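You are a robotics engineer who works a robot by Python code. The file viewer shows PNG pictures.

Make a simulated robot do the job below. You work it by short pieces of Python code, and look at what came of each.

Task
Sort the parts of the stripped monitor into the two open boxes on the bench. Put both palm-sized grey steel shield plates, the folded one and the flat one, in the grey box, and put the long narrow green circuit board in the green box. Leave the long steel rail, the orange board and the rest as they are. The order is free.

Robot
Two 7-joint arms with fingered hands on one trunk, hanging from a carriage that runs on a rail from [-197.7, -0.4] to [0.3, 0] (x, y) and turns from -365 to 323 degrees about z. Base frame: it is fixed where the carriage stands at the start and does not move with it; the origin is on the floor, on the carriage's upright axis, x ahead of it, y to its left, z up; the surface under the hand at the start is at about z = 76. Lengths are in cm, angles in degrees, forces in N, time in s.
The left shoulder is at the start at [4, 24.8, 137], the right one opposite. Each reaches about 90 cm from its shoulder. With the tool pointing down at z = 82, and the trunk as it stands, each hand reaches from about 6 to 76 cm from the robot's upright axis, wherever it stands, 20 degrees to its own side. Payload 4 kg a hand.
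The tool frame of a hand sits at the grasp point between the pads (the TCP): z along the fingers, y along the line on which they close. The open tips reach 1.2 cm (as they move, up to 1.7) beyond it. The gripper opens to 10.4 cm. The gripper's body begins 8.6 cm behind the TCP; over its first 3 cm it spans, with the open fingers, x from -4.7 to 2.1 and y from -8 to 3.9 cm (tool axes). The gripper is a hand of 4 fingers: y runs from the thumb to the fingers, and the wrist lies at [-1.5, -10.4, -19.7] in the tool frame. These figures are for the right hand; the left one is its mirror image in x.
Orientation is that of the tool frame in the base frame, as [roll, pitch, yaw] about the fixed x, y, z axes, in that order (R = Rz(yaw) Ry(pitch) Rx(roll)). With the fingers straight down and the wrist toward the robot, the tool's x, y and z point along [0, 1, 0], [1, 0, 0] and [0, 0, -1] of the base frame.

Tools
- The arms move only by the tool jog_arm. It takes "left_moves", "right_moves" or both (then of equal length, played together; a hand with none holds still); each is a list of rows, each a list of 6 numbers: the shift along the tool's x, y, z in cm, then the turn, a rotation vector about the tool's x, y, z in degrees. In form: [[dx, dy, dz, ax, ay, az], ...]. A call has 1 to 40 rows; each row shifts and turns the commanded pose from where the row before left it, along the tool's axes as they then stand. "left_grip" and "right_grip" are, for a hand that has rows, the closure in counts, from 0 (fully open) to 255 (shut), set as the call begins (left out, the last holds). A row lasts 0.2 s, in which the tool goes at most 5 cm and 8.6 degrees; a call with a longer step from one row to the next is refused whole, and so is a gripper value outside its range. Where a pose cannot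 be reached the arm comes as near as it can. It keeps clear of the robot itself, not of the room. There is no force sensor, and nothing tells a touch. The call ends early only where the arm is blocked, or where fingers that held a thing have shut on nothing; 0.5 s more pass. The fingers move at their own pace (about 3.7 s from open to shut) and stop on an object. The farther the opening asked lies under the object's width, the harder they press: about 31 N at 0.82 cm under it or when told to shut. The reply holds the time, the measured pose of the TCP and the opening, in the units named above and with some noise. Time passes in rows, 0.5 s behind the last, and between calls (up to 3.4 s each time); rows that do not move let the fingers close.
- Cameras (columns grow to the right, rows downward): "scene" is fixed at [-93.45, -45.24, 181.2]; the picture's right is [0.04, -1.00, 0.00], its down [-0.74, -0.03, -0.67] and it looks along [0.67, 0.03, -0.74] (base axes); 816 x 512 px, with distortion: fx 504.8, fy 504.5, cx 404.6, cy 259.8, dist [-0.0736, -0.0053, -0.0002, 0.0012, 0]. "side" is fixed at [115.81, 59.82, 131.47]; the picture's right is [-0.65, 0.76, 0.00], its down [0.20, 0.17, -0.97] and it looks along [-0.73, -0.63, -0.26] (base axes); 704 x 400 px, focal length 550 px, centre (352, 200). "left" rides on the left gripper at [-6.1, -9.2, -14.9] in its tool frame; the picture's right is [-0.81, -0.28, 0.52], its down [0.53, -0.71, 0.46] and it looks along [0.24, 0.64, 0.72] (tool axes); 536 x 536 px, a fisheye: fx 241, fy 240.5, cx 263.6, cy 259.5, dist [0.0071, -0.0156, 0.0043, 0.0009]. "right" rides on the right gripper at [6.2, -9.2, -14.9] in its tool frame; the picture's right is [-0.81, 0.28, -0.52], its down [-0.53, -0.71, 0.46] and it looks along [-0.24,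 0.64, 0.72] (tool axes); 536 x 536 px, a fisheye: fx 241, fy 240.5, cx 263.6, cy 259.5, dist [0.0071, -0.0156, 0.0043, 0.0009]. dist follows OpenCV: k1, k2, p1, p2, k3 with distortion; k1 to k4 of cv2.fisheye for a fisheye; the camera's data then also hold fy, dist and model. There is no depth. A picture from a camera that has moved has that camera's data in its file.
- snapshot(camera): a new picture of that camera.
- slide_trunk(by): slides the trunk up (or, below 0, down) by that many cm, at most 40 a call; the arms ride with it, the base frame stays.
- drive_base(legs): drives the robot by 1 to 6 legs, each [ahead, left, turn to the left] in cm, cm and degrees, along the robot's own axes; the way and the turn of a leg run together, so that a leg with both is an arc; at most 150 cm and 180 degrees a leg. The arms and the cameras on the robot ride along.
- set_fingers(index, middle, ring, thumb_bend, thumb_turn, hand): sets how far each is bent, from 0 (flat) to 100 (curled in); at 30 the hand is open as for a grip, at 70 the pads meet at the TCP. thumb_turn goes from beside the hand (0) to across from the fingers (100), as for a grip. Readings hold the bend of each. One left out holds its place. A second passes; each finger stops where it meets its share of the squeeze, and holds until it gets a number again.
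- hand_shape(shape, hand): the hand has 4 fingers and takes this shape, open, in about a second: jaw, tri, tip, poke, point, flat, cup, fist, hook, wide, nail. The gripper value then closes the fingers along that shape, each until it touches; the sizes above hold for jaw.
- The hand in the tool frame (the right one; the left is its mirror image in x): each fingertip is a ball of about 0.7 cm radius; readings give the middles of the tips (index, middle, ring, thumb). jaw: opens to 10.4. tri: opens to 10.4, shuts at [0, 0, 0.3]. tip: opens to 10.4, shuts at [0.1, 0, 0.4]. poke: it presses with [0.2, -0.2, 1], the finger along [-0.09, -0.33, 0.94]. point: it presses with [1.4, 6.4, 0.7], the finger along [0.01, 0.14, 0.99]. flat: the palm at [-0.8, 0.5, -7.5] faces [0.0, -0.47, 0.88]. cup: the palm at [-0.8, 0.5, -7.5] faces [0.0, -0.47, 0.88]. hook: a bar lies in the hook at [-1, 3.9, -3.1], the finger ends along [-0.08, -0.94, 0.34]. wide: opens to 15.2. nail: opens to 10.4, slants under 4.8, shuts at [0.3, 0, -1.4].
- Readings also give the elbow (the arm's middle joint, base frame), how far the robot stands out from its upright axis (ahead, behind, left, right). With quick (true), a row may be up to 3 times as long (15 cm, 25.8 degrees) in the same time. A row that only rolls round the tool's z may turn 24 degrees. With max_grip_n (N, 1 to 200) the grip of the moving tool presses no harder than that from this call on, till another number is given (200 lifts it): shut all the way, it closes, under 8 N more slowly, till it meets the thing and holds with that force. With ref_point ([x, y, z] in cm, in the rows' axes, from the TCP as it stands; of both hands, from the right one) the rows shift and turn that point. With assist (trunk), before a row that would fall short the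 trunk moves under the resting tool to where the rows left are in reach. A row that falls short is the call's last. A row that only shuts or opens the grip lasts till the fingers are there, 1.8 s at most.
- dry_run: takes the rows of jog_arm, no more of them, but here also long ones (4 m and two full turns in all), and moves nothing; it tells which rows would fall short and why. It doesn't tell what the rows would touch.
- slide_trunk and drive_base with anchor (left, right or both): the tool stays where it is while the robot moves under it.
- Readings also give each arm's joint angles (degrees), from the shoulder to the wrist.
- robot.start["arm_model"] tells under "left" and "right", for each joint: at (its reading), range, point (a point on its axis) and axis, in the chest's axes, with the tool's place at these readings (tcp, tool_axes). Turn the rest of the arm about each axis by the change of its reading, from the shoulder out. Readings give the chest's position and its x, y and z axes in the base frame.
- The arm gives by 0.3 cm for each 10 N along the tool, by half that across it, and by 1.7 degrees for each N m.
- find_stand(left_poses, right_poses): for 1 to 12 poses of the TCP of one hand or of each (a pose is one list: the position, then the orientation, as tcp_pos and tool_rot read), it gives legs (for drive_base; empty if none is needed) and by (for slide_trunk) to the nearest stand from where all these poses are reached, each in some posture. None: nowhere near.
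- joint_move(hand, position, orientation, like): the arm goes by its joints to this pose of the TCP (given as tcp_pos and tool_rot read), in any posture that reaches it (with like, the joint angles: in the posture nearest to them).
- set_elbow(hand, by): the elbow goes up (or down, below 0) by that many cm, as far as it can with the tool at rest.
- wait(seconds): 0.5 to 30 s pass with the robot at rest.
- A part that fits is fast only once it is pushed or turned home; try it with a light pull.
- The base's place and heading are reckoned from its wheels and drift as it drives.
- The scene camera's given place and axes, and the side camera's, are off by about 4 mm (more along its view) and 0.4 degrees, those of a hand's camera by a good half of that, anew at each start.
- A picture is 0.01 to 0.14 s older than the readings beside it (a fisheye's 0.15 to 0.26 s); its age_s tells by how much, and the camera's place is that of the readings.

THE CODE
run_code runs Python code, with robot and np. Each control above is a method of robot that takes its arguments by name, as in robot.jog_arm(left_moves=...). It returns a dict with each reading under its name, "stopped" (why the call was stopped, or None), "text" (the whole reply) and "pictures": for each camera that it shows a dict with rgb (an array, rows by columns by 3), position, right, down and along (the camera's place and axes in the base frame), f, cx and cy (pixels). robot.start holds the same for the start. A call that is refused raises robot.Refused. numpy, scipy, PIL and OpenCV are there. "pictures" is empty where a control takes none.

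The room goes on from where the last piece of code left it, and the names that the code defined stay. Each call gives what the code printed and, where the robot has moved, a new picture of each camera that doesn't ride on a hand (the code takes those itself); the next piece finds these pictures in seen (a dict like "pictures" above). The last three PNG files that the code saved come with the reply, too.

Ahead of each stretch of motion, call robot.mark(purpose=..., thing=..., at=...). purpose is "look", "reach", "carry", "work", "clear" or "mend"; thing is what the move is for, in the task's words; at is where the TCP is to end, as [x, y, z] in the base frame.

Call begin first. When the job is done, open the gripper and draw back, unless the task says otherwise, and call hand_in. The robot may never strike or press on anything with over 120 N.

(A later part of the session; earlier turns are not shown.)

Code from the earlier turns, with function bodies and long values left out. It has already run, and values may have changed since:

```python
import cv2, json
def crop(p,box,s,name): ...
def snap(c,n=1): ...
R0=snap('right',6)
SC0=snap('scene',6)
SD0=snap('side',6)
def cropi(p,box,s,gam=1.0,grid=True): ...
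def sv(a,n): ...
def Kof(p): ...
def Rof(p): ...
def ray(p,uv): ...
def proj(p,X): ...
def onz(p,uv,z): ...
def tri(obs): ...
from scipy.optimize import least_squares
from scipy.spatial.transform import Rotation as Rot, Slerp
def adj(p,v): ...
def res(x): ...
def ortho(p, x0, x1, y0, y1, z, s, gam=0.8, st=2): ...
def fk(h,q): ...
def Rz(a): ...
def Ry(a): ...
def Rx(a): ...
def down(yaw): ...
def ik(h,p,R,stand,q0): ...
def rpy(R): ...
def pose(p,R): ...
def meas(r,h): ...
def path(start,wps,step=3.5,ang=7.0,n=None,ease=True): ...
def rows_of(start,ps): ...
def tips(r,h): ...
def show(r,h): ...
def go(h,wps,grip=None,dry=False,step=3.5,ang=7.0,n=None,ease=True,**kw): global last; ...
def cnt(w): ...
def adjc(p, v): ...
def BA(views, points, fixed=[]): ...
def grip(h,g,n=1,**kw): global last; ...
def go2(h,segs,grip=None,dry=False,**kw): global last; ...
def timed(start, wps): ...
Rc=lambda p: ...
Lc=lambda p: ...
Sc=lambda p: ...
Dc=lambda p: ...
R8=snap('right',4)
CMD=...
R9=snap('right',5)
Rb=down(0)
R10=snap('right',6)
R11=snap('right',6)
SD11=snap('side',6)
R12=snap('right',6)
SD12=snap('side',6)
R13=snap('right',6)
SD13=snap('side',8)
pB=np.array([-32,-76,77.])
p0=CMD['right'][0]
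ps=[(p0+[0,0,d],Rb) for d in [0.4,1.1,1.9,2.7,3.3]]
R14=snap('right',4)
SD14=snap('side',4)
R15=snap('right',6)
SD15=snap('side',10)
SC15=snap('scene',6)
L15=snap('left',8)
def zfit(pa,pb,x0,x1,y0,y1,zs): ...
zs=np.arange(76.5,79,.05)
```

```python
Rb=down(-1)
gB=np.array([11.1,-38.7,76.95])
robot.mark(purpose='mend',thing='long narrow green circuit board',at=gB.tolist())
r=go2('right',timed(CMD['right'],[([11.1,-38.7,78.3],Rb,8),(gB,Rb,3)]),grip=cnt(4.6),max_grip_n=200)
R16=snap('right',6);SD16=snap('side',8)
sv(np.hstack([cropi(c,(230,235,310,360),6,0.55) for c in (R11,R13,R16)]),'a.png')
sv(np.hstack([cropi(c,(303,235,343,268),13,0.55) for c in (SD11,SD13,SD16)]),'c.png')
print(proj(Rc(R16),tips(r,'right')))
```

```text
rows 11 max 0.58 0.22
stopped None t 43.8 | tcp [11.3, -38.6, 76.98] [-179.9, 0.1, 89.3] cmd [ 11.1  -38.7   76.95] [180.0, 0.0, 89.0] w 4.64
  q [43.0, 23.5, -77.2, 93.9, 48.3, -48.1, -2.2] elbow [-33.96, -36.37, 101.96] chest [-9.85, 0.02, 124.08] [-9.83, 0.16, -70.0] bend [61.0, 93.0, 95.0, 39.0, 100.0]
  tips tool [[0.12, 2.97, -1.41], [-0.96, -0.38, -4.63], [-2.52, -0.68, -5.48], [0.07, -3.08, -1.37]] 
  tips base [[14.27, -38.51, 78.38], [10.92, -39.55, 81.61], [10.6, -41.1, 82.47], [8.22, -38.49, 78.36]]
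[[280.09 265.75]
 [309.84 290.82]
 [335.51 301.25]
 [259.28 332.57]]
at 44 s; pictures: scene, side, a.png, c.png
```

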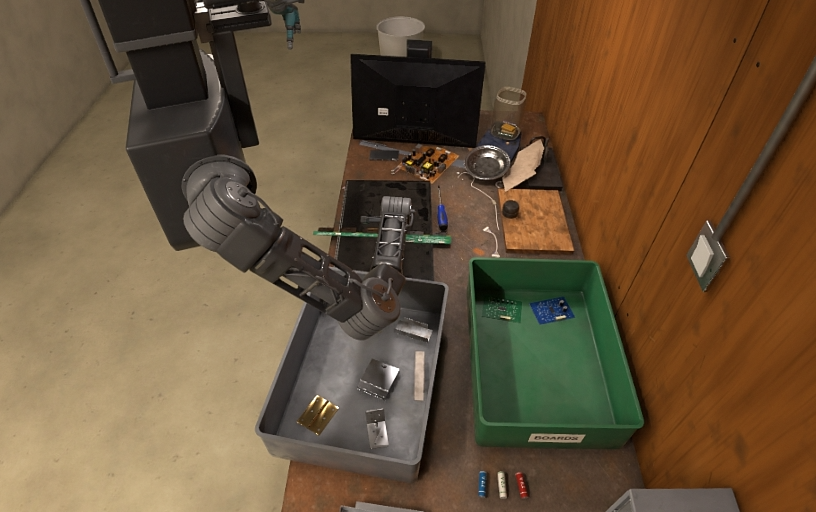

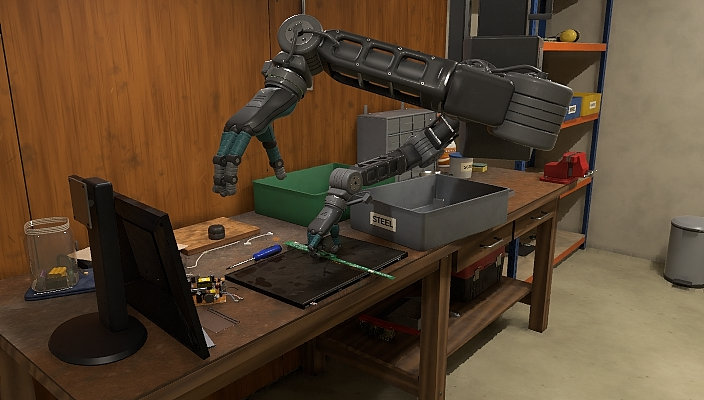

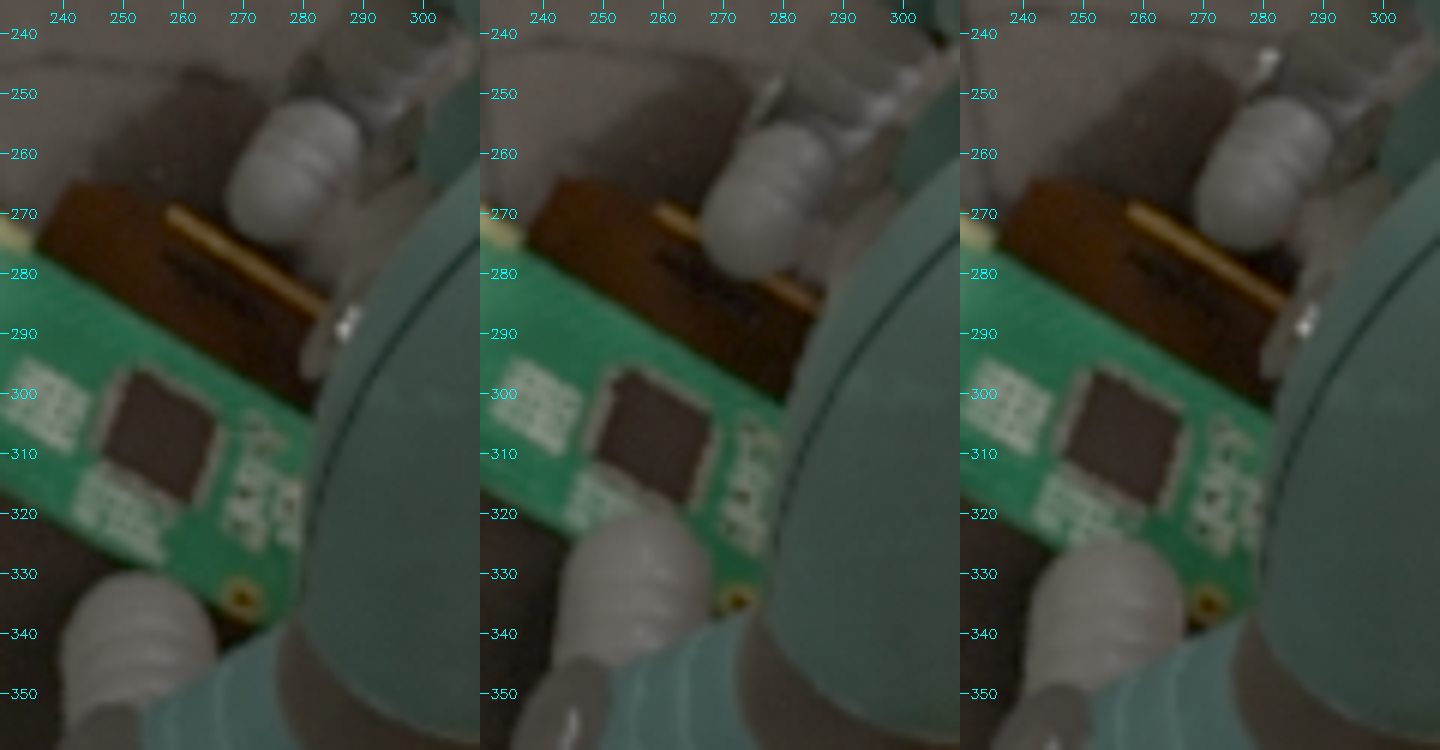

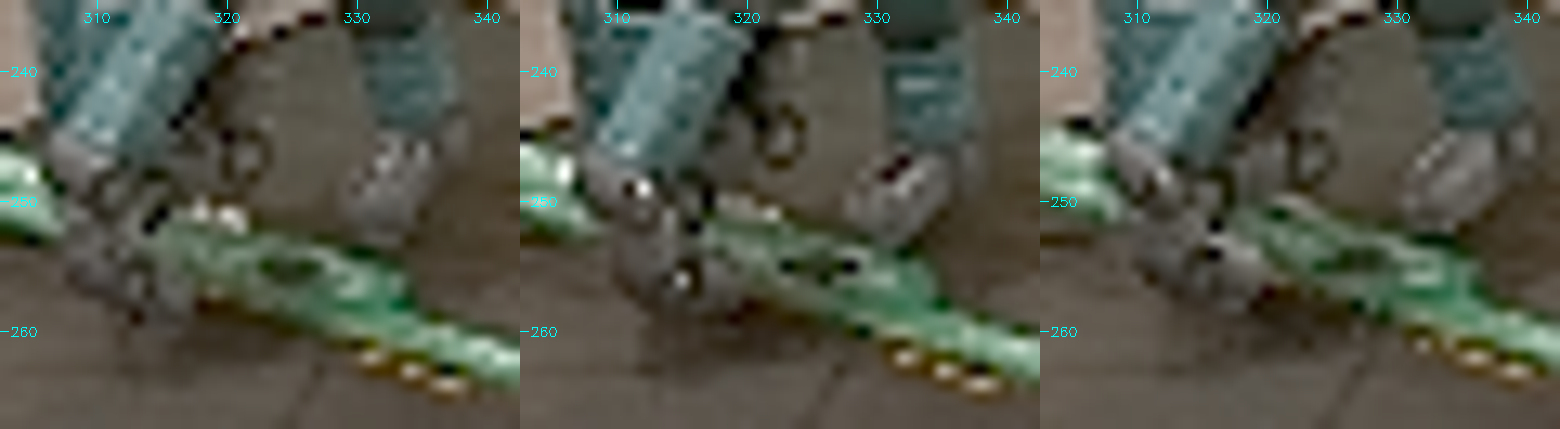

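```python
def g8(p):
    a=np.asarray(p['rgb'],float).mean(2);return (255*(a/255)**.6).astype(np.uint8)
def track(pa,pb,mask,z,cal):
    a,b=g8(pa),g8(pb);f=cv2.goodFeaturesToTrack(a,200,0.01,5,mask=mask)
    g,st,e=cv2.calcOpticalFlowPyrLK(a,b,f,None,winSize=(13,13),maxLevel=2)
    f=f[st[:,0]==1,0];g=g[st[:,0]==1,0];A=cal(pa);Xs=np.array([onz(A,u,z) for u in f])
    s=least_squares(lambda v:(proj(adj(A,v),Xs)-g).ravel(),np.zeros(6),loss='cauchy',f_scale=.2)
    v=s.x;Rm=Rot.from_rotvec(np.radians(v[3:])).as_matrix()
    return (lambda X:Rm@(np.array(X)-A['position'])+A['position']+v[:3]-X),v,np.median(abs(s.fun)),len(f)
def maskof(p,polys,z):
    m=np.zeros(np.asarray(p['rgb']).shape[:2],np.uint8)
    for poly in polys:
        P=np.vstack([np.linspace(a,b,10) for a,b in zip(poly,poly[1:]+poly[:1])])
        cv2.fillPoly(m,[proj(p,np.c_[P,np.full(len(P),z)]).astype(np.int32)],255)
    return m
np.set_printoptions(precision=3,suppress=True)
pol=[[(-1,-23.5),(8,-23.5),(8,-36),(-1,-36)],[(15.5,-23.5),(36,-23.5),(36,-38),(15.5,-35.5)],[(-2,-36),(3.5,-36),(3.5,-48),(-2,-48)]]
for a,b,n in [(R10,R11,'10-11'),(R11,R13,'11-13'),(R11,R16,'11-16')]:
    f,v,e,k=track(a,b,maskof(Rc(a),pol,77.2),77.2,Rc);print(n,v,e,k,'idx',f([14.3,-38.5,78.3]),'thumb',f([8.2,-38.5,78.3]))
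r=go2('right',[(CMD['right'][0]+[0,0,-.2],Rb)])
R17=snap('right',6)
f,v,e,k=track(R16,R17,maskof(Rc(R16),pol,77.2),77.2,Rc);print(v,e,k,'idx',f([14.3,-38.5,78.3]),'thumb',f([8.2,-38.5,78.3]))
sv(np.hstack([cropi(c,(230,235,310,360),8,0.55) for c in (R16,R17)]),'a.png')
```

```text
10-11 [ 0.045 -0.016 -1.645  0.118  0.023  0.262] 0.5330611879704179 198 idx [ 0.066  0.07  -1.662] thumb [ 0.066  0.043 -1.66 ]
11-13 [-0.025  0.047 -0.483 -0.061 -0.048 -0.071] 0.3147516269218471 200 idx [-0.021  0.018 -0.467] thumb [-0.021  0.025 -0.472]
11-16 [-0.589  0.158 -0.394 -0.072  0.028 -1.028] 0.30001531046164587 200 idx [-0.707 -0.07  -0.392] thumb [-0.706  0.039 -0.389]
rows 1 max 0.2 0.0
stopped None t 44.4 | tcp [11.25, -38.58, 76.81] [-179.9, 0.1, 89.3] cmd [ 11.1  -38.7   76.75] [180.0, 0.0, 89.0] w 4.64
  q [43.0, 23.5, -77.3, 93.7, 48.3, -47.9, -2.3] elbow [-33.8, -36.03, 101.89] chest [-9.85, 0.02, 124.08] [-9.83, 0.16, -70.0] bend [61.0, 93.0, 95.0, 39.0, 100.0]
  tips tool [[0.12, 2.97, -1.41], [-0.96, -0.38, -4.63], [-2.52, -0.68, -5.48], [0.07, -3.08, -1.37]] 
  tips base [[14.22, -38.49, 78.21], [10.87, -39.53, 81.44], [10.55, -41.08, 82.3], [8.17, -38.47, 78.19]]
[-0.004  0.099 -0.163 -0.005  0.01   0.002] 0.16974571192338317 200 idx [-0.006  0.098 -0.165] thumb [-0.006  0.098 -0.164]
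at 44 s; pictures: scene, side, a.png
```

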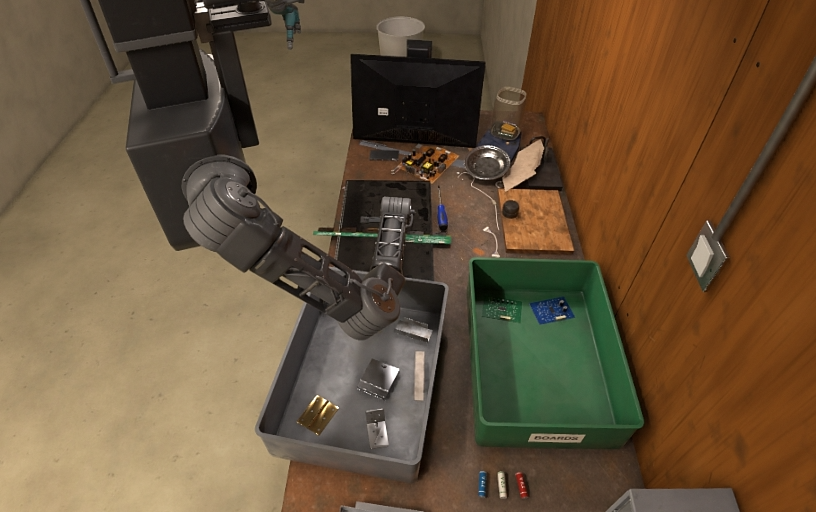

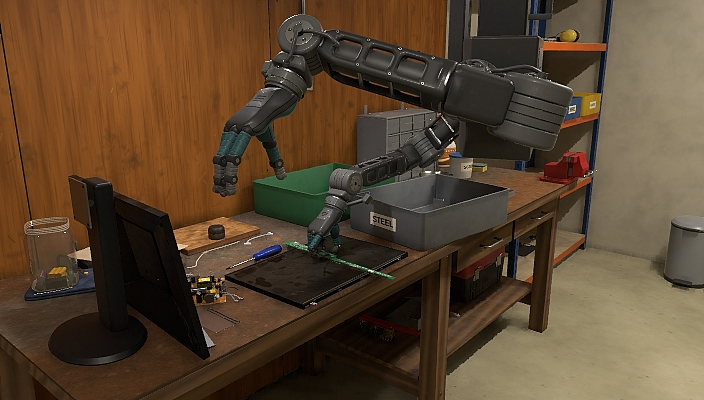

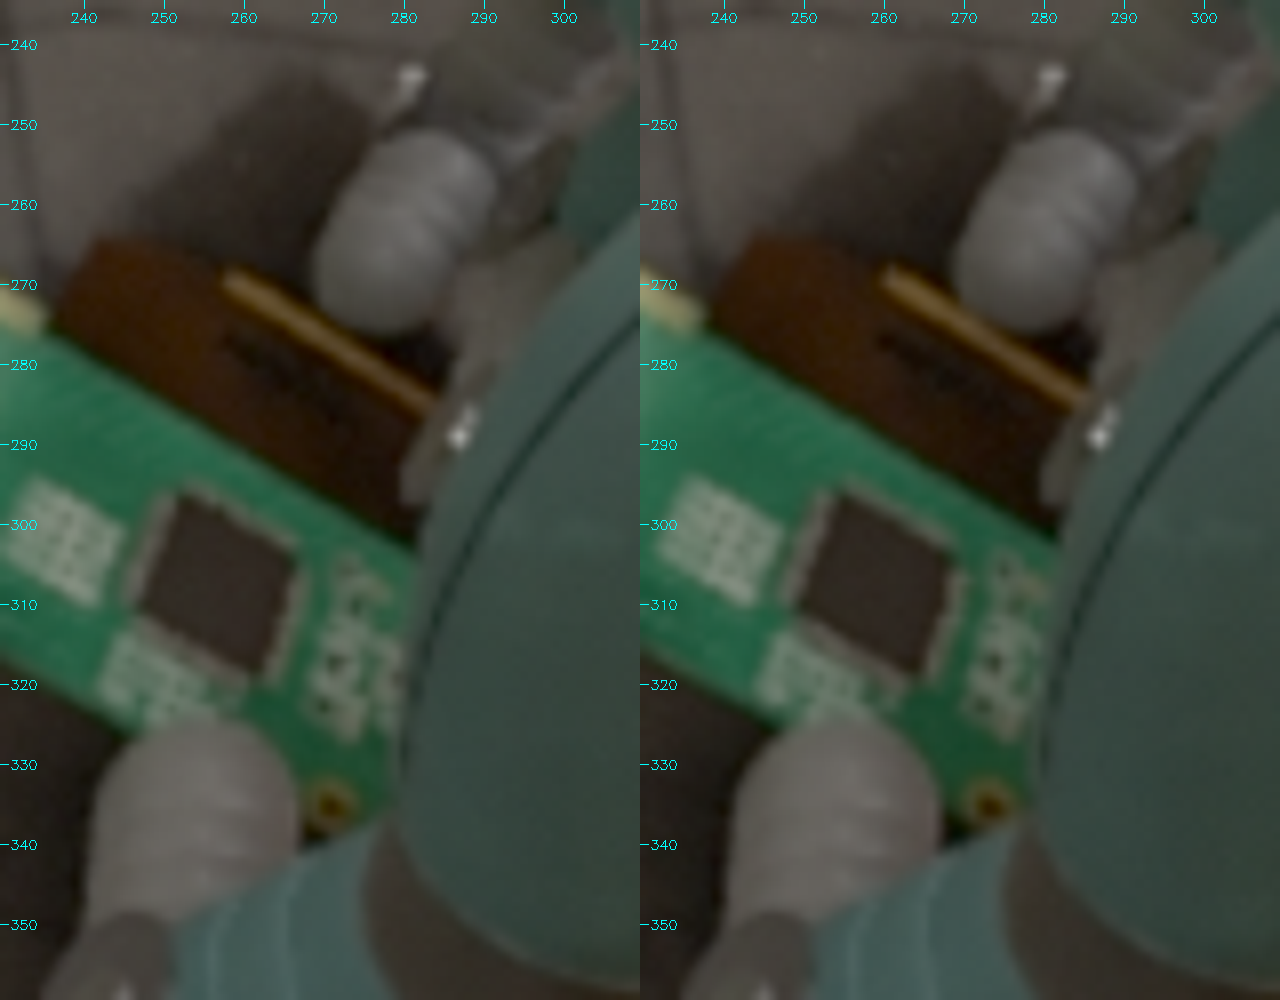

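```python
def shift(pa,pb,box):
    a,b=[np.asarray(p['rgb'],np.float32).mean(2) for p in (pa,pb)]
    x0,y0,x1,y1=box;Xg,Yg=np.meshgrid(np.arange(x0,x1),np.arange(y0,y1))
    from scipy.ndimage import map_coordinates,gaussian_filter
    a=gaussian_filter(a,.7);b=gaussian_filter(b,.7);A=a[y0:y1,x0:x1]
    s=least_squares(lambda v:(v[2]*map_coordinates(b,[Yg+v[1],Xg+v[0]],order=1)-A).ravel(),[.01,.01,1],loss='soft_l1',diff_step=None)
    return s.x[:2].round(2)
r=go2('right',[(CMD['right'][0]+[0,0,-.15],Rb)])
R18=snap('right',6)
polb=[[(8.5,-14),(14.5,-14),(14,-37),(8.5,-37)],[(8.5,-48),(12,-50),(12,-55),(8.5,-55)]]
for a,b,n in [(R10,R11,'10-11'),(R15,R16,'15-16'),(R16,R17,'16-17'),(R17,R18,'17-18')]:
    f,v,e,k=track(a,b,maskof(Rc(a),polb,77.35),77.35,Rc);print(n,v,round(e,2),k,'idx',f([14.3,-38.5,78.3]),'thumb',f([8.2,-38.5,78.3]),'| tips px',shift(a,b,(272,250,292,272)),shift(a,b,(238,335,262,372)))
sv(np.hstack([cropi(c,(230,235,310,360),8,0.55) for c in (R17,R18)]),'a.png')
```

```text
rows 1 max 0.15 0.0
stopped None t 45.0 | tcp [11.27, -38.58, 76.77] [-179.8, 0.1, 89.3] cmd [ 11.1 -38.7  76.6] [180.0, 0.0, 89.0] w 4.64
  q [42.9, 23.4, -77.3, 93.6, 48.2, -47.9, -2.3] elbow [-33.8, -36.03, 101.89] chest [-9.85, 0.01, 124.08] [-9.83, 0.16, -70.0] bend [61.0, 93.0, 95.0, 39.0, 100.0]
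  tips tool [[0.12, 2.97, -1.41], [-0.96, -0.38, -4.63], [-2.52, -0.68, -5.48], [0.07, -3.08, -1.37]] 
  tips base [[14.25, -38.49, 78.17], [10.89, -39.53, 81.4], [10.58, -41.08, 82.26], [8.2, -38.47, 78.15]]
10-11 [ 0.19   0.002 -1.566  0.089  0.57   0.199] 0.12 117 idx [ 0.055  0.067 -1.691] thumb [ 0.055  0.045 -1.631] | tips px [ 1.03 -1.06] [1.27 1.75]
15-16 [-0.279  0.074 -2.974  0.152  1.127 -1.004] 21.46 114 idx [-0.723 -0.084 -3.218] thumb [-0.721  0.023 -3.098] | tips px [2.11 2.31] [ 0.25 -0.6 ]
16-17 [-0.022  0.104 -0.186 -0.018 -0.087 -0.013] 0.07 138 idx [-0.002  0.097 -0.165] thumb [-0.002  0.098 -0.174] | tips px [0.   0.01] [0.   0.01]
17-18 [ 0.034 -0.003 -0.068 -0.018  0.022  0.005] 0.06 139 idx [ 0.029 -0.006 -0.07 ] thumb [ 0.029 -0.007 -0.068] | tips px [ 0.02 -0.01] [0.01 0.02]
at 45 s; pictures: scene, side, a.png
```

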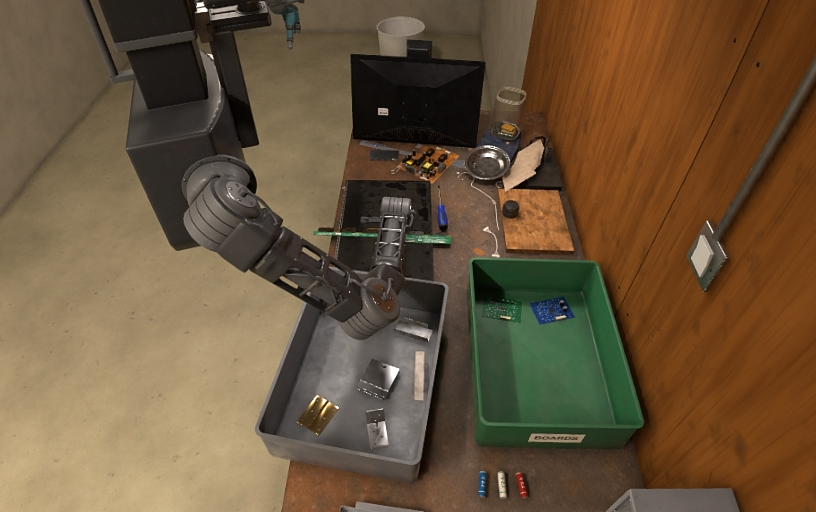

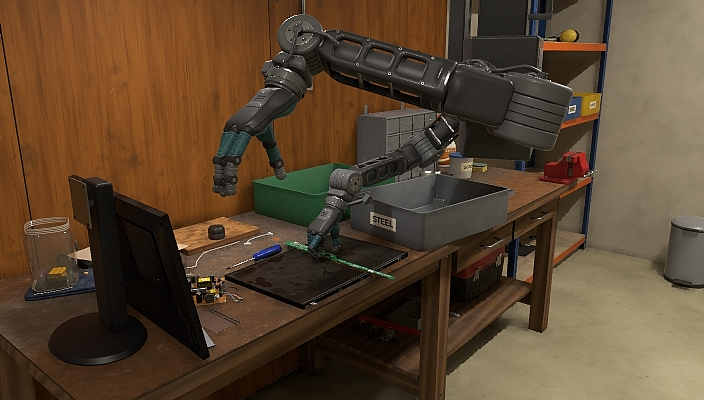

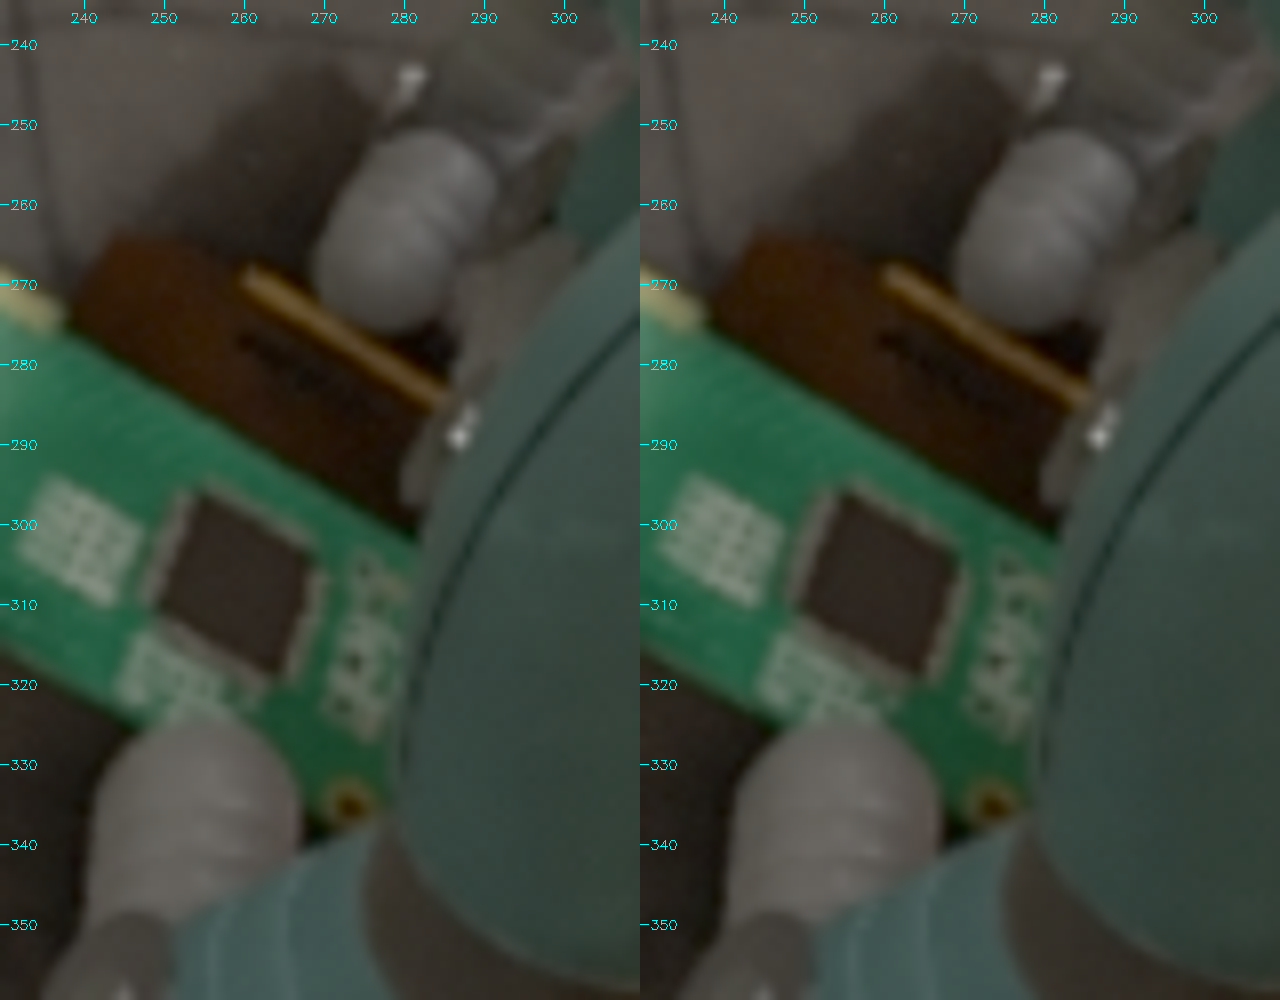

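```python
p0=CMD['right'][0]
r=go2('right',[(p0+[0,0,-.17],Rb)])
R19=snap('right',6)
f,v,e,k=track(R18,R19,maskof(Rc(R18),polb,77.35),77.35,Rc);print(v,round(e,2),'idx',f([14.3,-38.5,78.3]),'| tips px',shift(R18,R19,(272,250,292,272)),shift(R18,R19,(238,335,262,372)))
r=grip('right',255,n=2,max_grip_n=9)
R20=snap('right',6);SD20=snap('side',8)
sv(np.hstack([cropi(c,(220,235,320,370),7,0.55) for c in (R19,R20)]),'a.png')
sv(cropi(SD20,(275,205,405,290),10,0.6),'c.png')
```

```text
rows 1 max 0.17 0.0
stopped None t 45.6 | tcp [11.31, -38.7, 76.79] [180.0, 0.2, 89.3] cmd [ 11.1  -38.7   76.43] [180.0, 0.0, 89.0] w 4.55
  q [42.9, 23.3, -77.3, 93.4, 48.2, -47.7, -2.4] elbow [-33.72, -36.03, 102.01] chest [-9.84, -0.0, 124.08] [-9.83, 0.16, -70.0] bend [62.0, 93.0, 95.0, 40.0, 100.0]
  tips tool [[0.12, 2.87, -1.45], [-0.96, -0.38, -4.63], [-2.52, -0.68, -5.48], [0.02, -3.1, -1.44]] 
  tips base [[14.18, -38.61, 78.24], [10.92, -39.64, 81.42], [10.6, -41.19, 82.28], [8.21, -38.64, 78.23]]
[ 0.039 -0.024 -0.053  0.004  0.041  0.027] 0.05 idx [ 0.032 -0.018 -0.062] | tips px [-0.02  0.02] [ 1.18 -0.59]
stopped None t 47.1 | tcp [11.33, -38.8, 76.75] [-179.8, 0.2, 89.3] cmd [ 11.1  -38.7   76.43] [180.0, 0.0, 89.0] w 2.82
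  q [42.9, 23.3, -77.3, 93.3, 48.2, -47.8, -2.4] elbow [-33.72, -36.03, 102.01] chest [-9.86, -0.0, 124.08] [-9.83, 0.16, -70.0] bend [72.0, 98.0, 100.0, 50.0, 100.0]
  tips tool [[0.36, 1.91, -1.41], [-0.9, -0.37, -5.45], [-2.48, -0.73, -6.33], [0.25, -2.32, -1.52]] 
  tips base [[13.25, -38.46, 78.15], [10.97, -39.68, 82.2], [10.59, -41.25, 83.09], [9.02, -38.52, 78.28]]
at 47 s; pictures: scene, side, a.png, c.png
```

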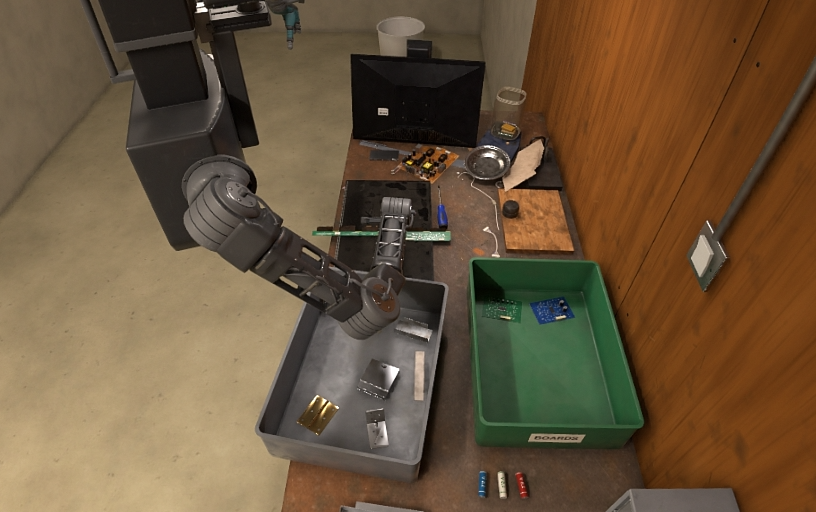

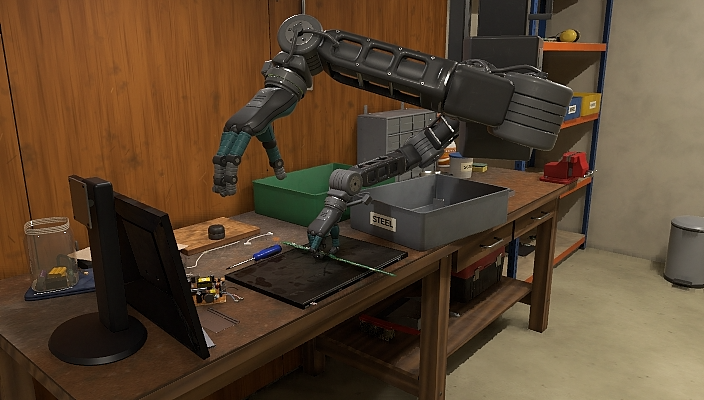

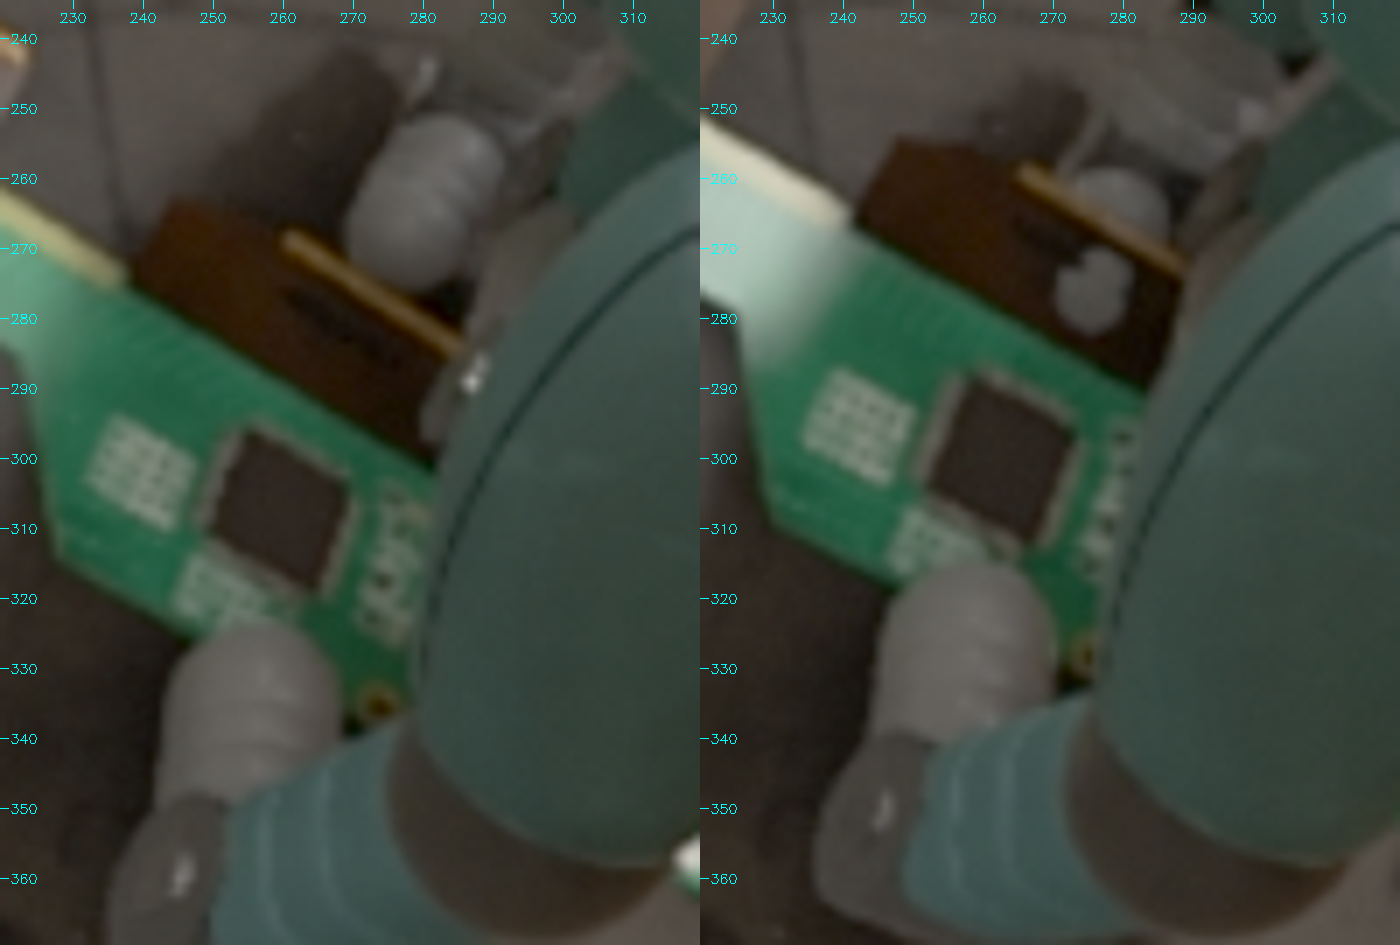

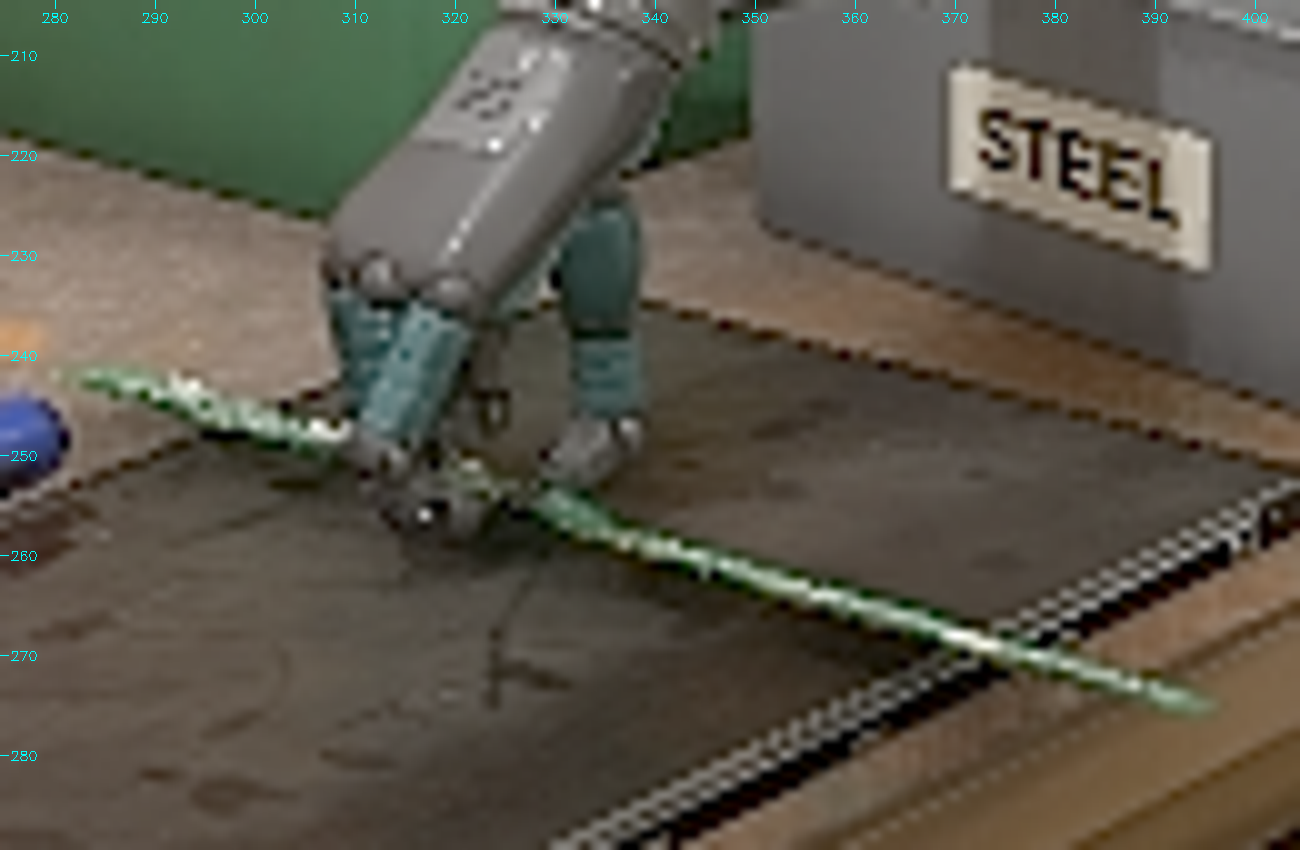

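```python
robot.mark(purpose='carry',thing='long narrow green circuit board',at=pB.tolist())
p0=CMD['right'][0]
ps=[(p0+[0,0,d],Rb) for d in [0.4,1.0,1.8,2.6,3.3]]
r=go2('right',ps)
R21=snap('right',4);SD21=snap('side',6);SC21=snap('scene',4)
sv(np.hstack([cropi(c,(220,235,320,370),7,0.55) for c in (R20,R21)]),'a.png')
sv(cropi(SD21,(275,195,405,290),10,0.6),'c.png')
sv(np.hstack([cropi(c,(0,100,450,450),1.8,0.7) for c in (R20,R21)]),'b.png')
```

```text
rows 5 max 0.8 0.0
stopped None t 48.5 | tcp [11.2, -38.63, 79.84] [-179.9, 0.2, 89.2] cmd [ 11.1  -38.7   79.73] [180.0, 0.0, 89.0] w 2.5
  q [44.5, 24.4, -75.9, 97.5, 49.0, -51.4, -0.7] elbow [-34.3, -36.75, 102.77] chest [-9.85, 0.02, 124.08] [-9.83, 0.16, -70.0] bend [72.0, 100.0, 100.0, 50.0, 100.0]
  tips tool [[0.36, 1.82, -1.48], [-0.94, -0.22, -5.72], [-2.5, -0.34, -6.54], [0.17, -2.21, -1.41]] 
  tips base [[13.03, -38.29, 81.32], [10.98, -39.55, 85.56], [10.84, -41.1, 86.39], [9.0, -38.42, 81.25]]
at 49 s; pictures: scene, side, a.png, c.png, b.png
```

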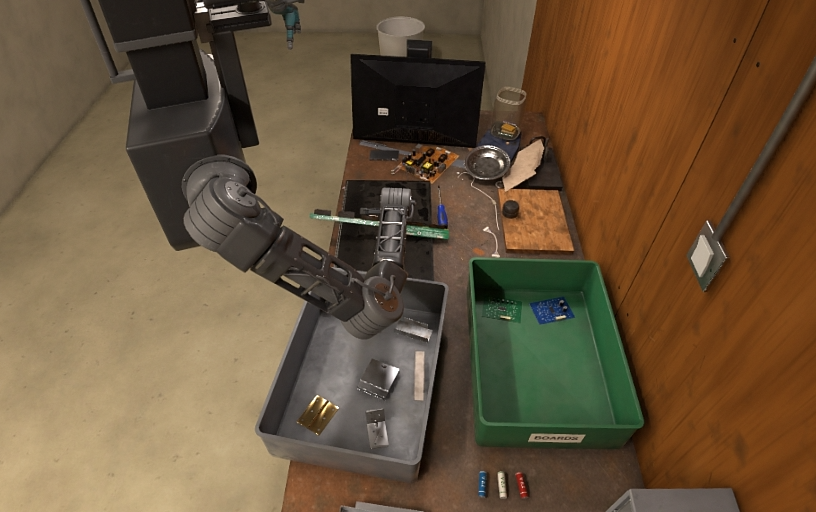

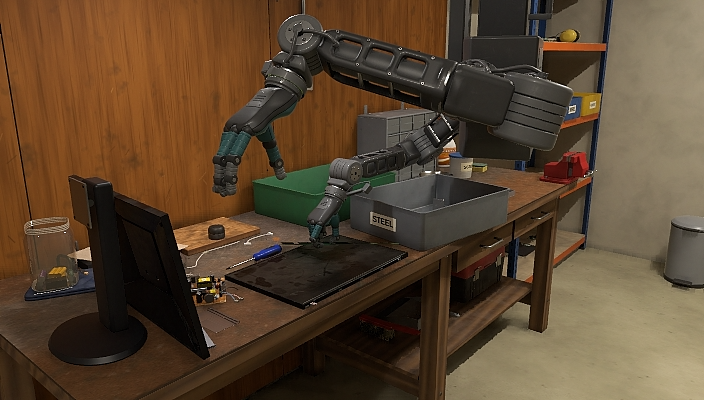

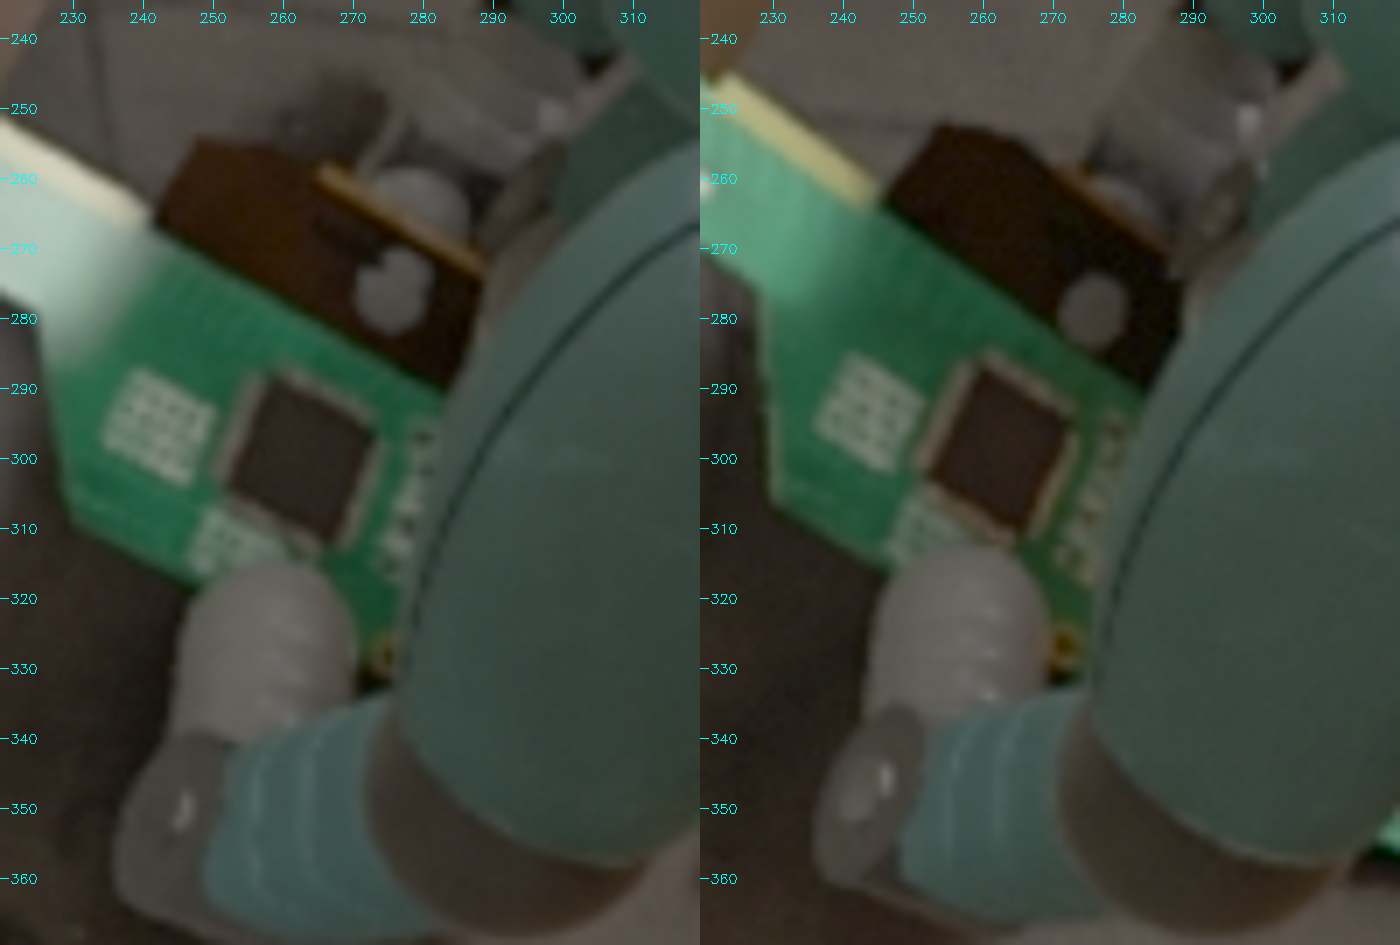

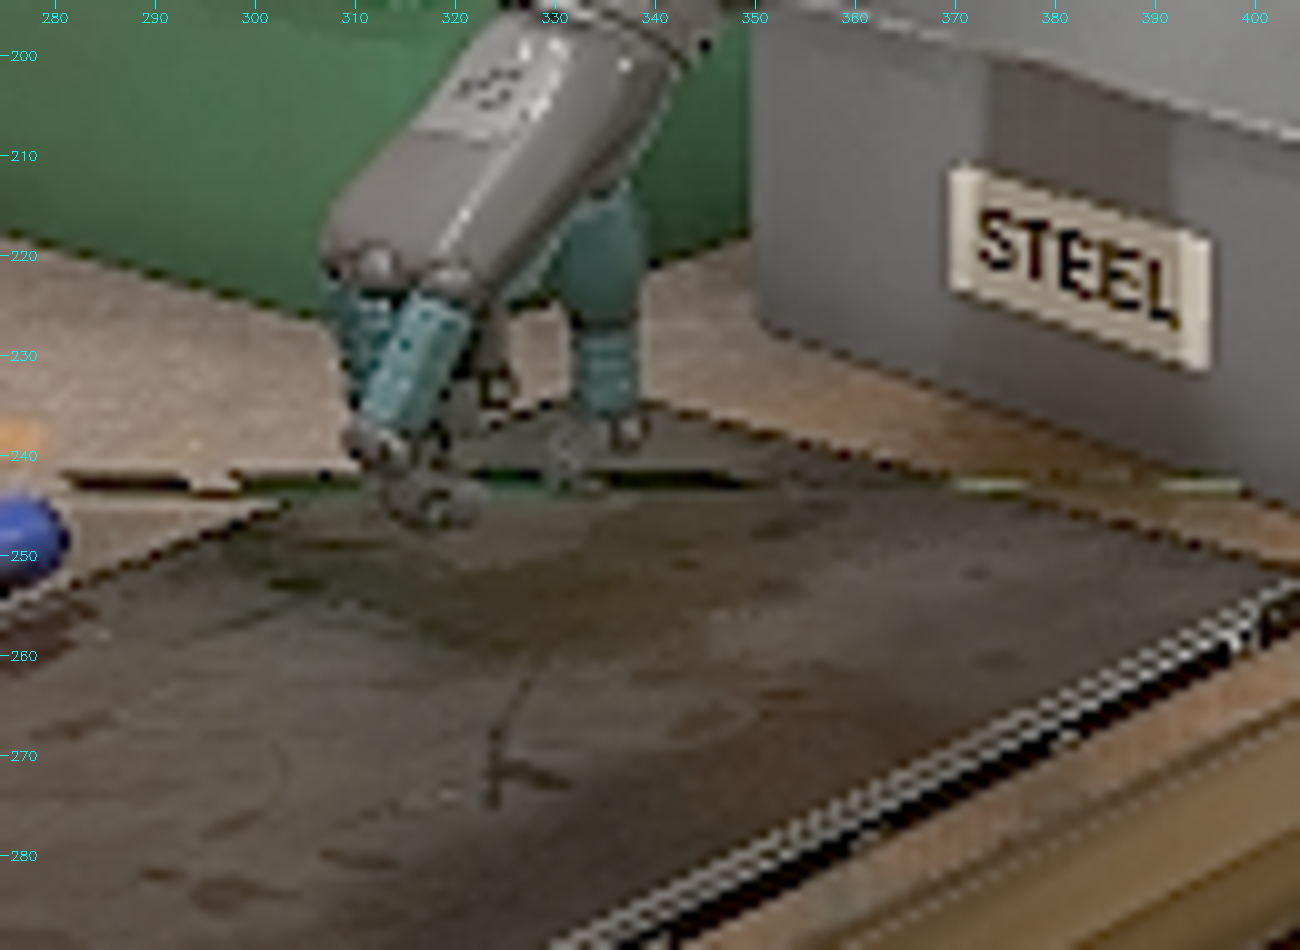

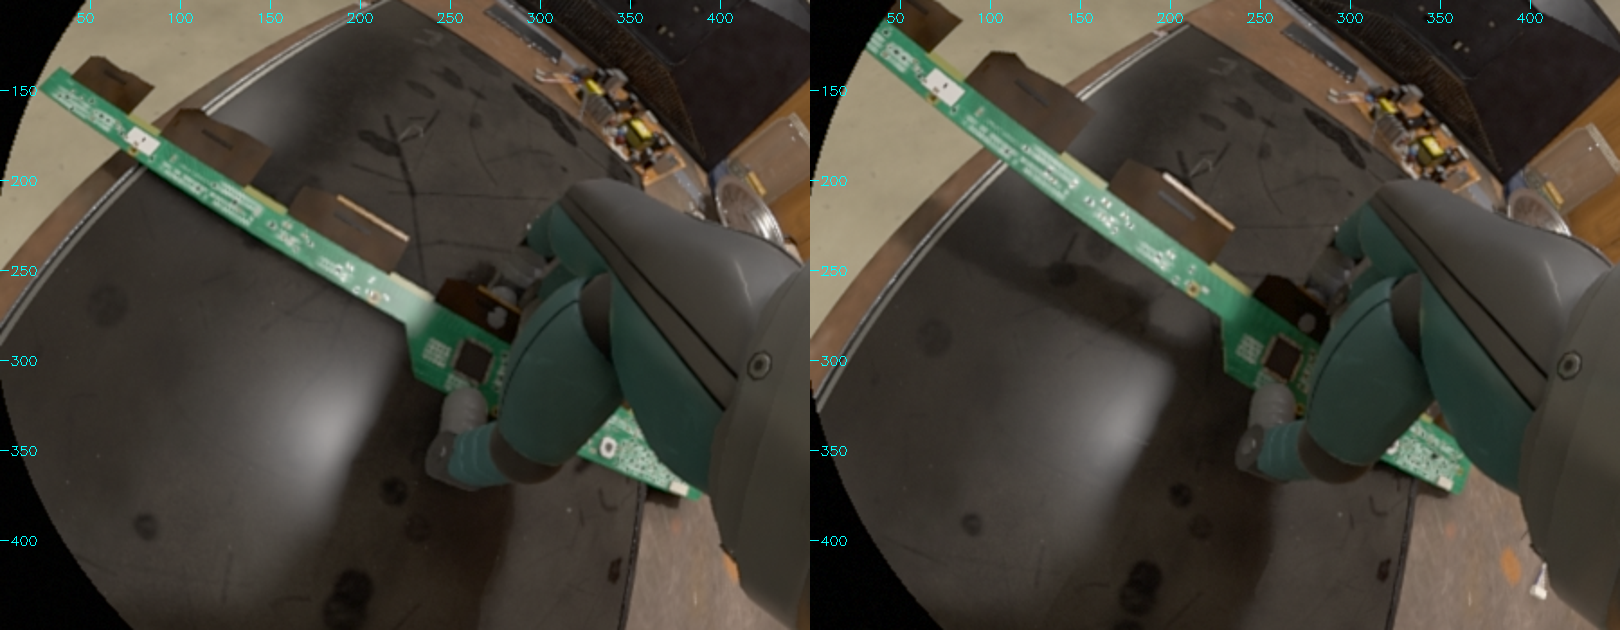

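```python
R22=snap('right',4);SD22=snap('side',6);SC22=snap('scene',4)
sv(np.vstack([cropi(c,(275,205,415,275),9,0.6) for c in (SD21,SD22)]),'c.png')
sv(np.hstack([cropi(c,(0,80,450,450),1.8,0.7) for c in (R21,R22)]),'b.png')
sv(np.vstack([cropi(c,(300,190,460,255),8,0.7) for c in (SC21,SC22)]),'a.png')
```

```text
at 49 s; pictures: c.png, b.png, a.png
```

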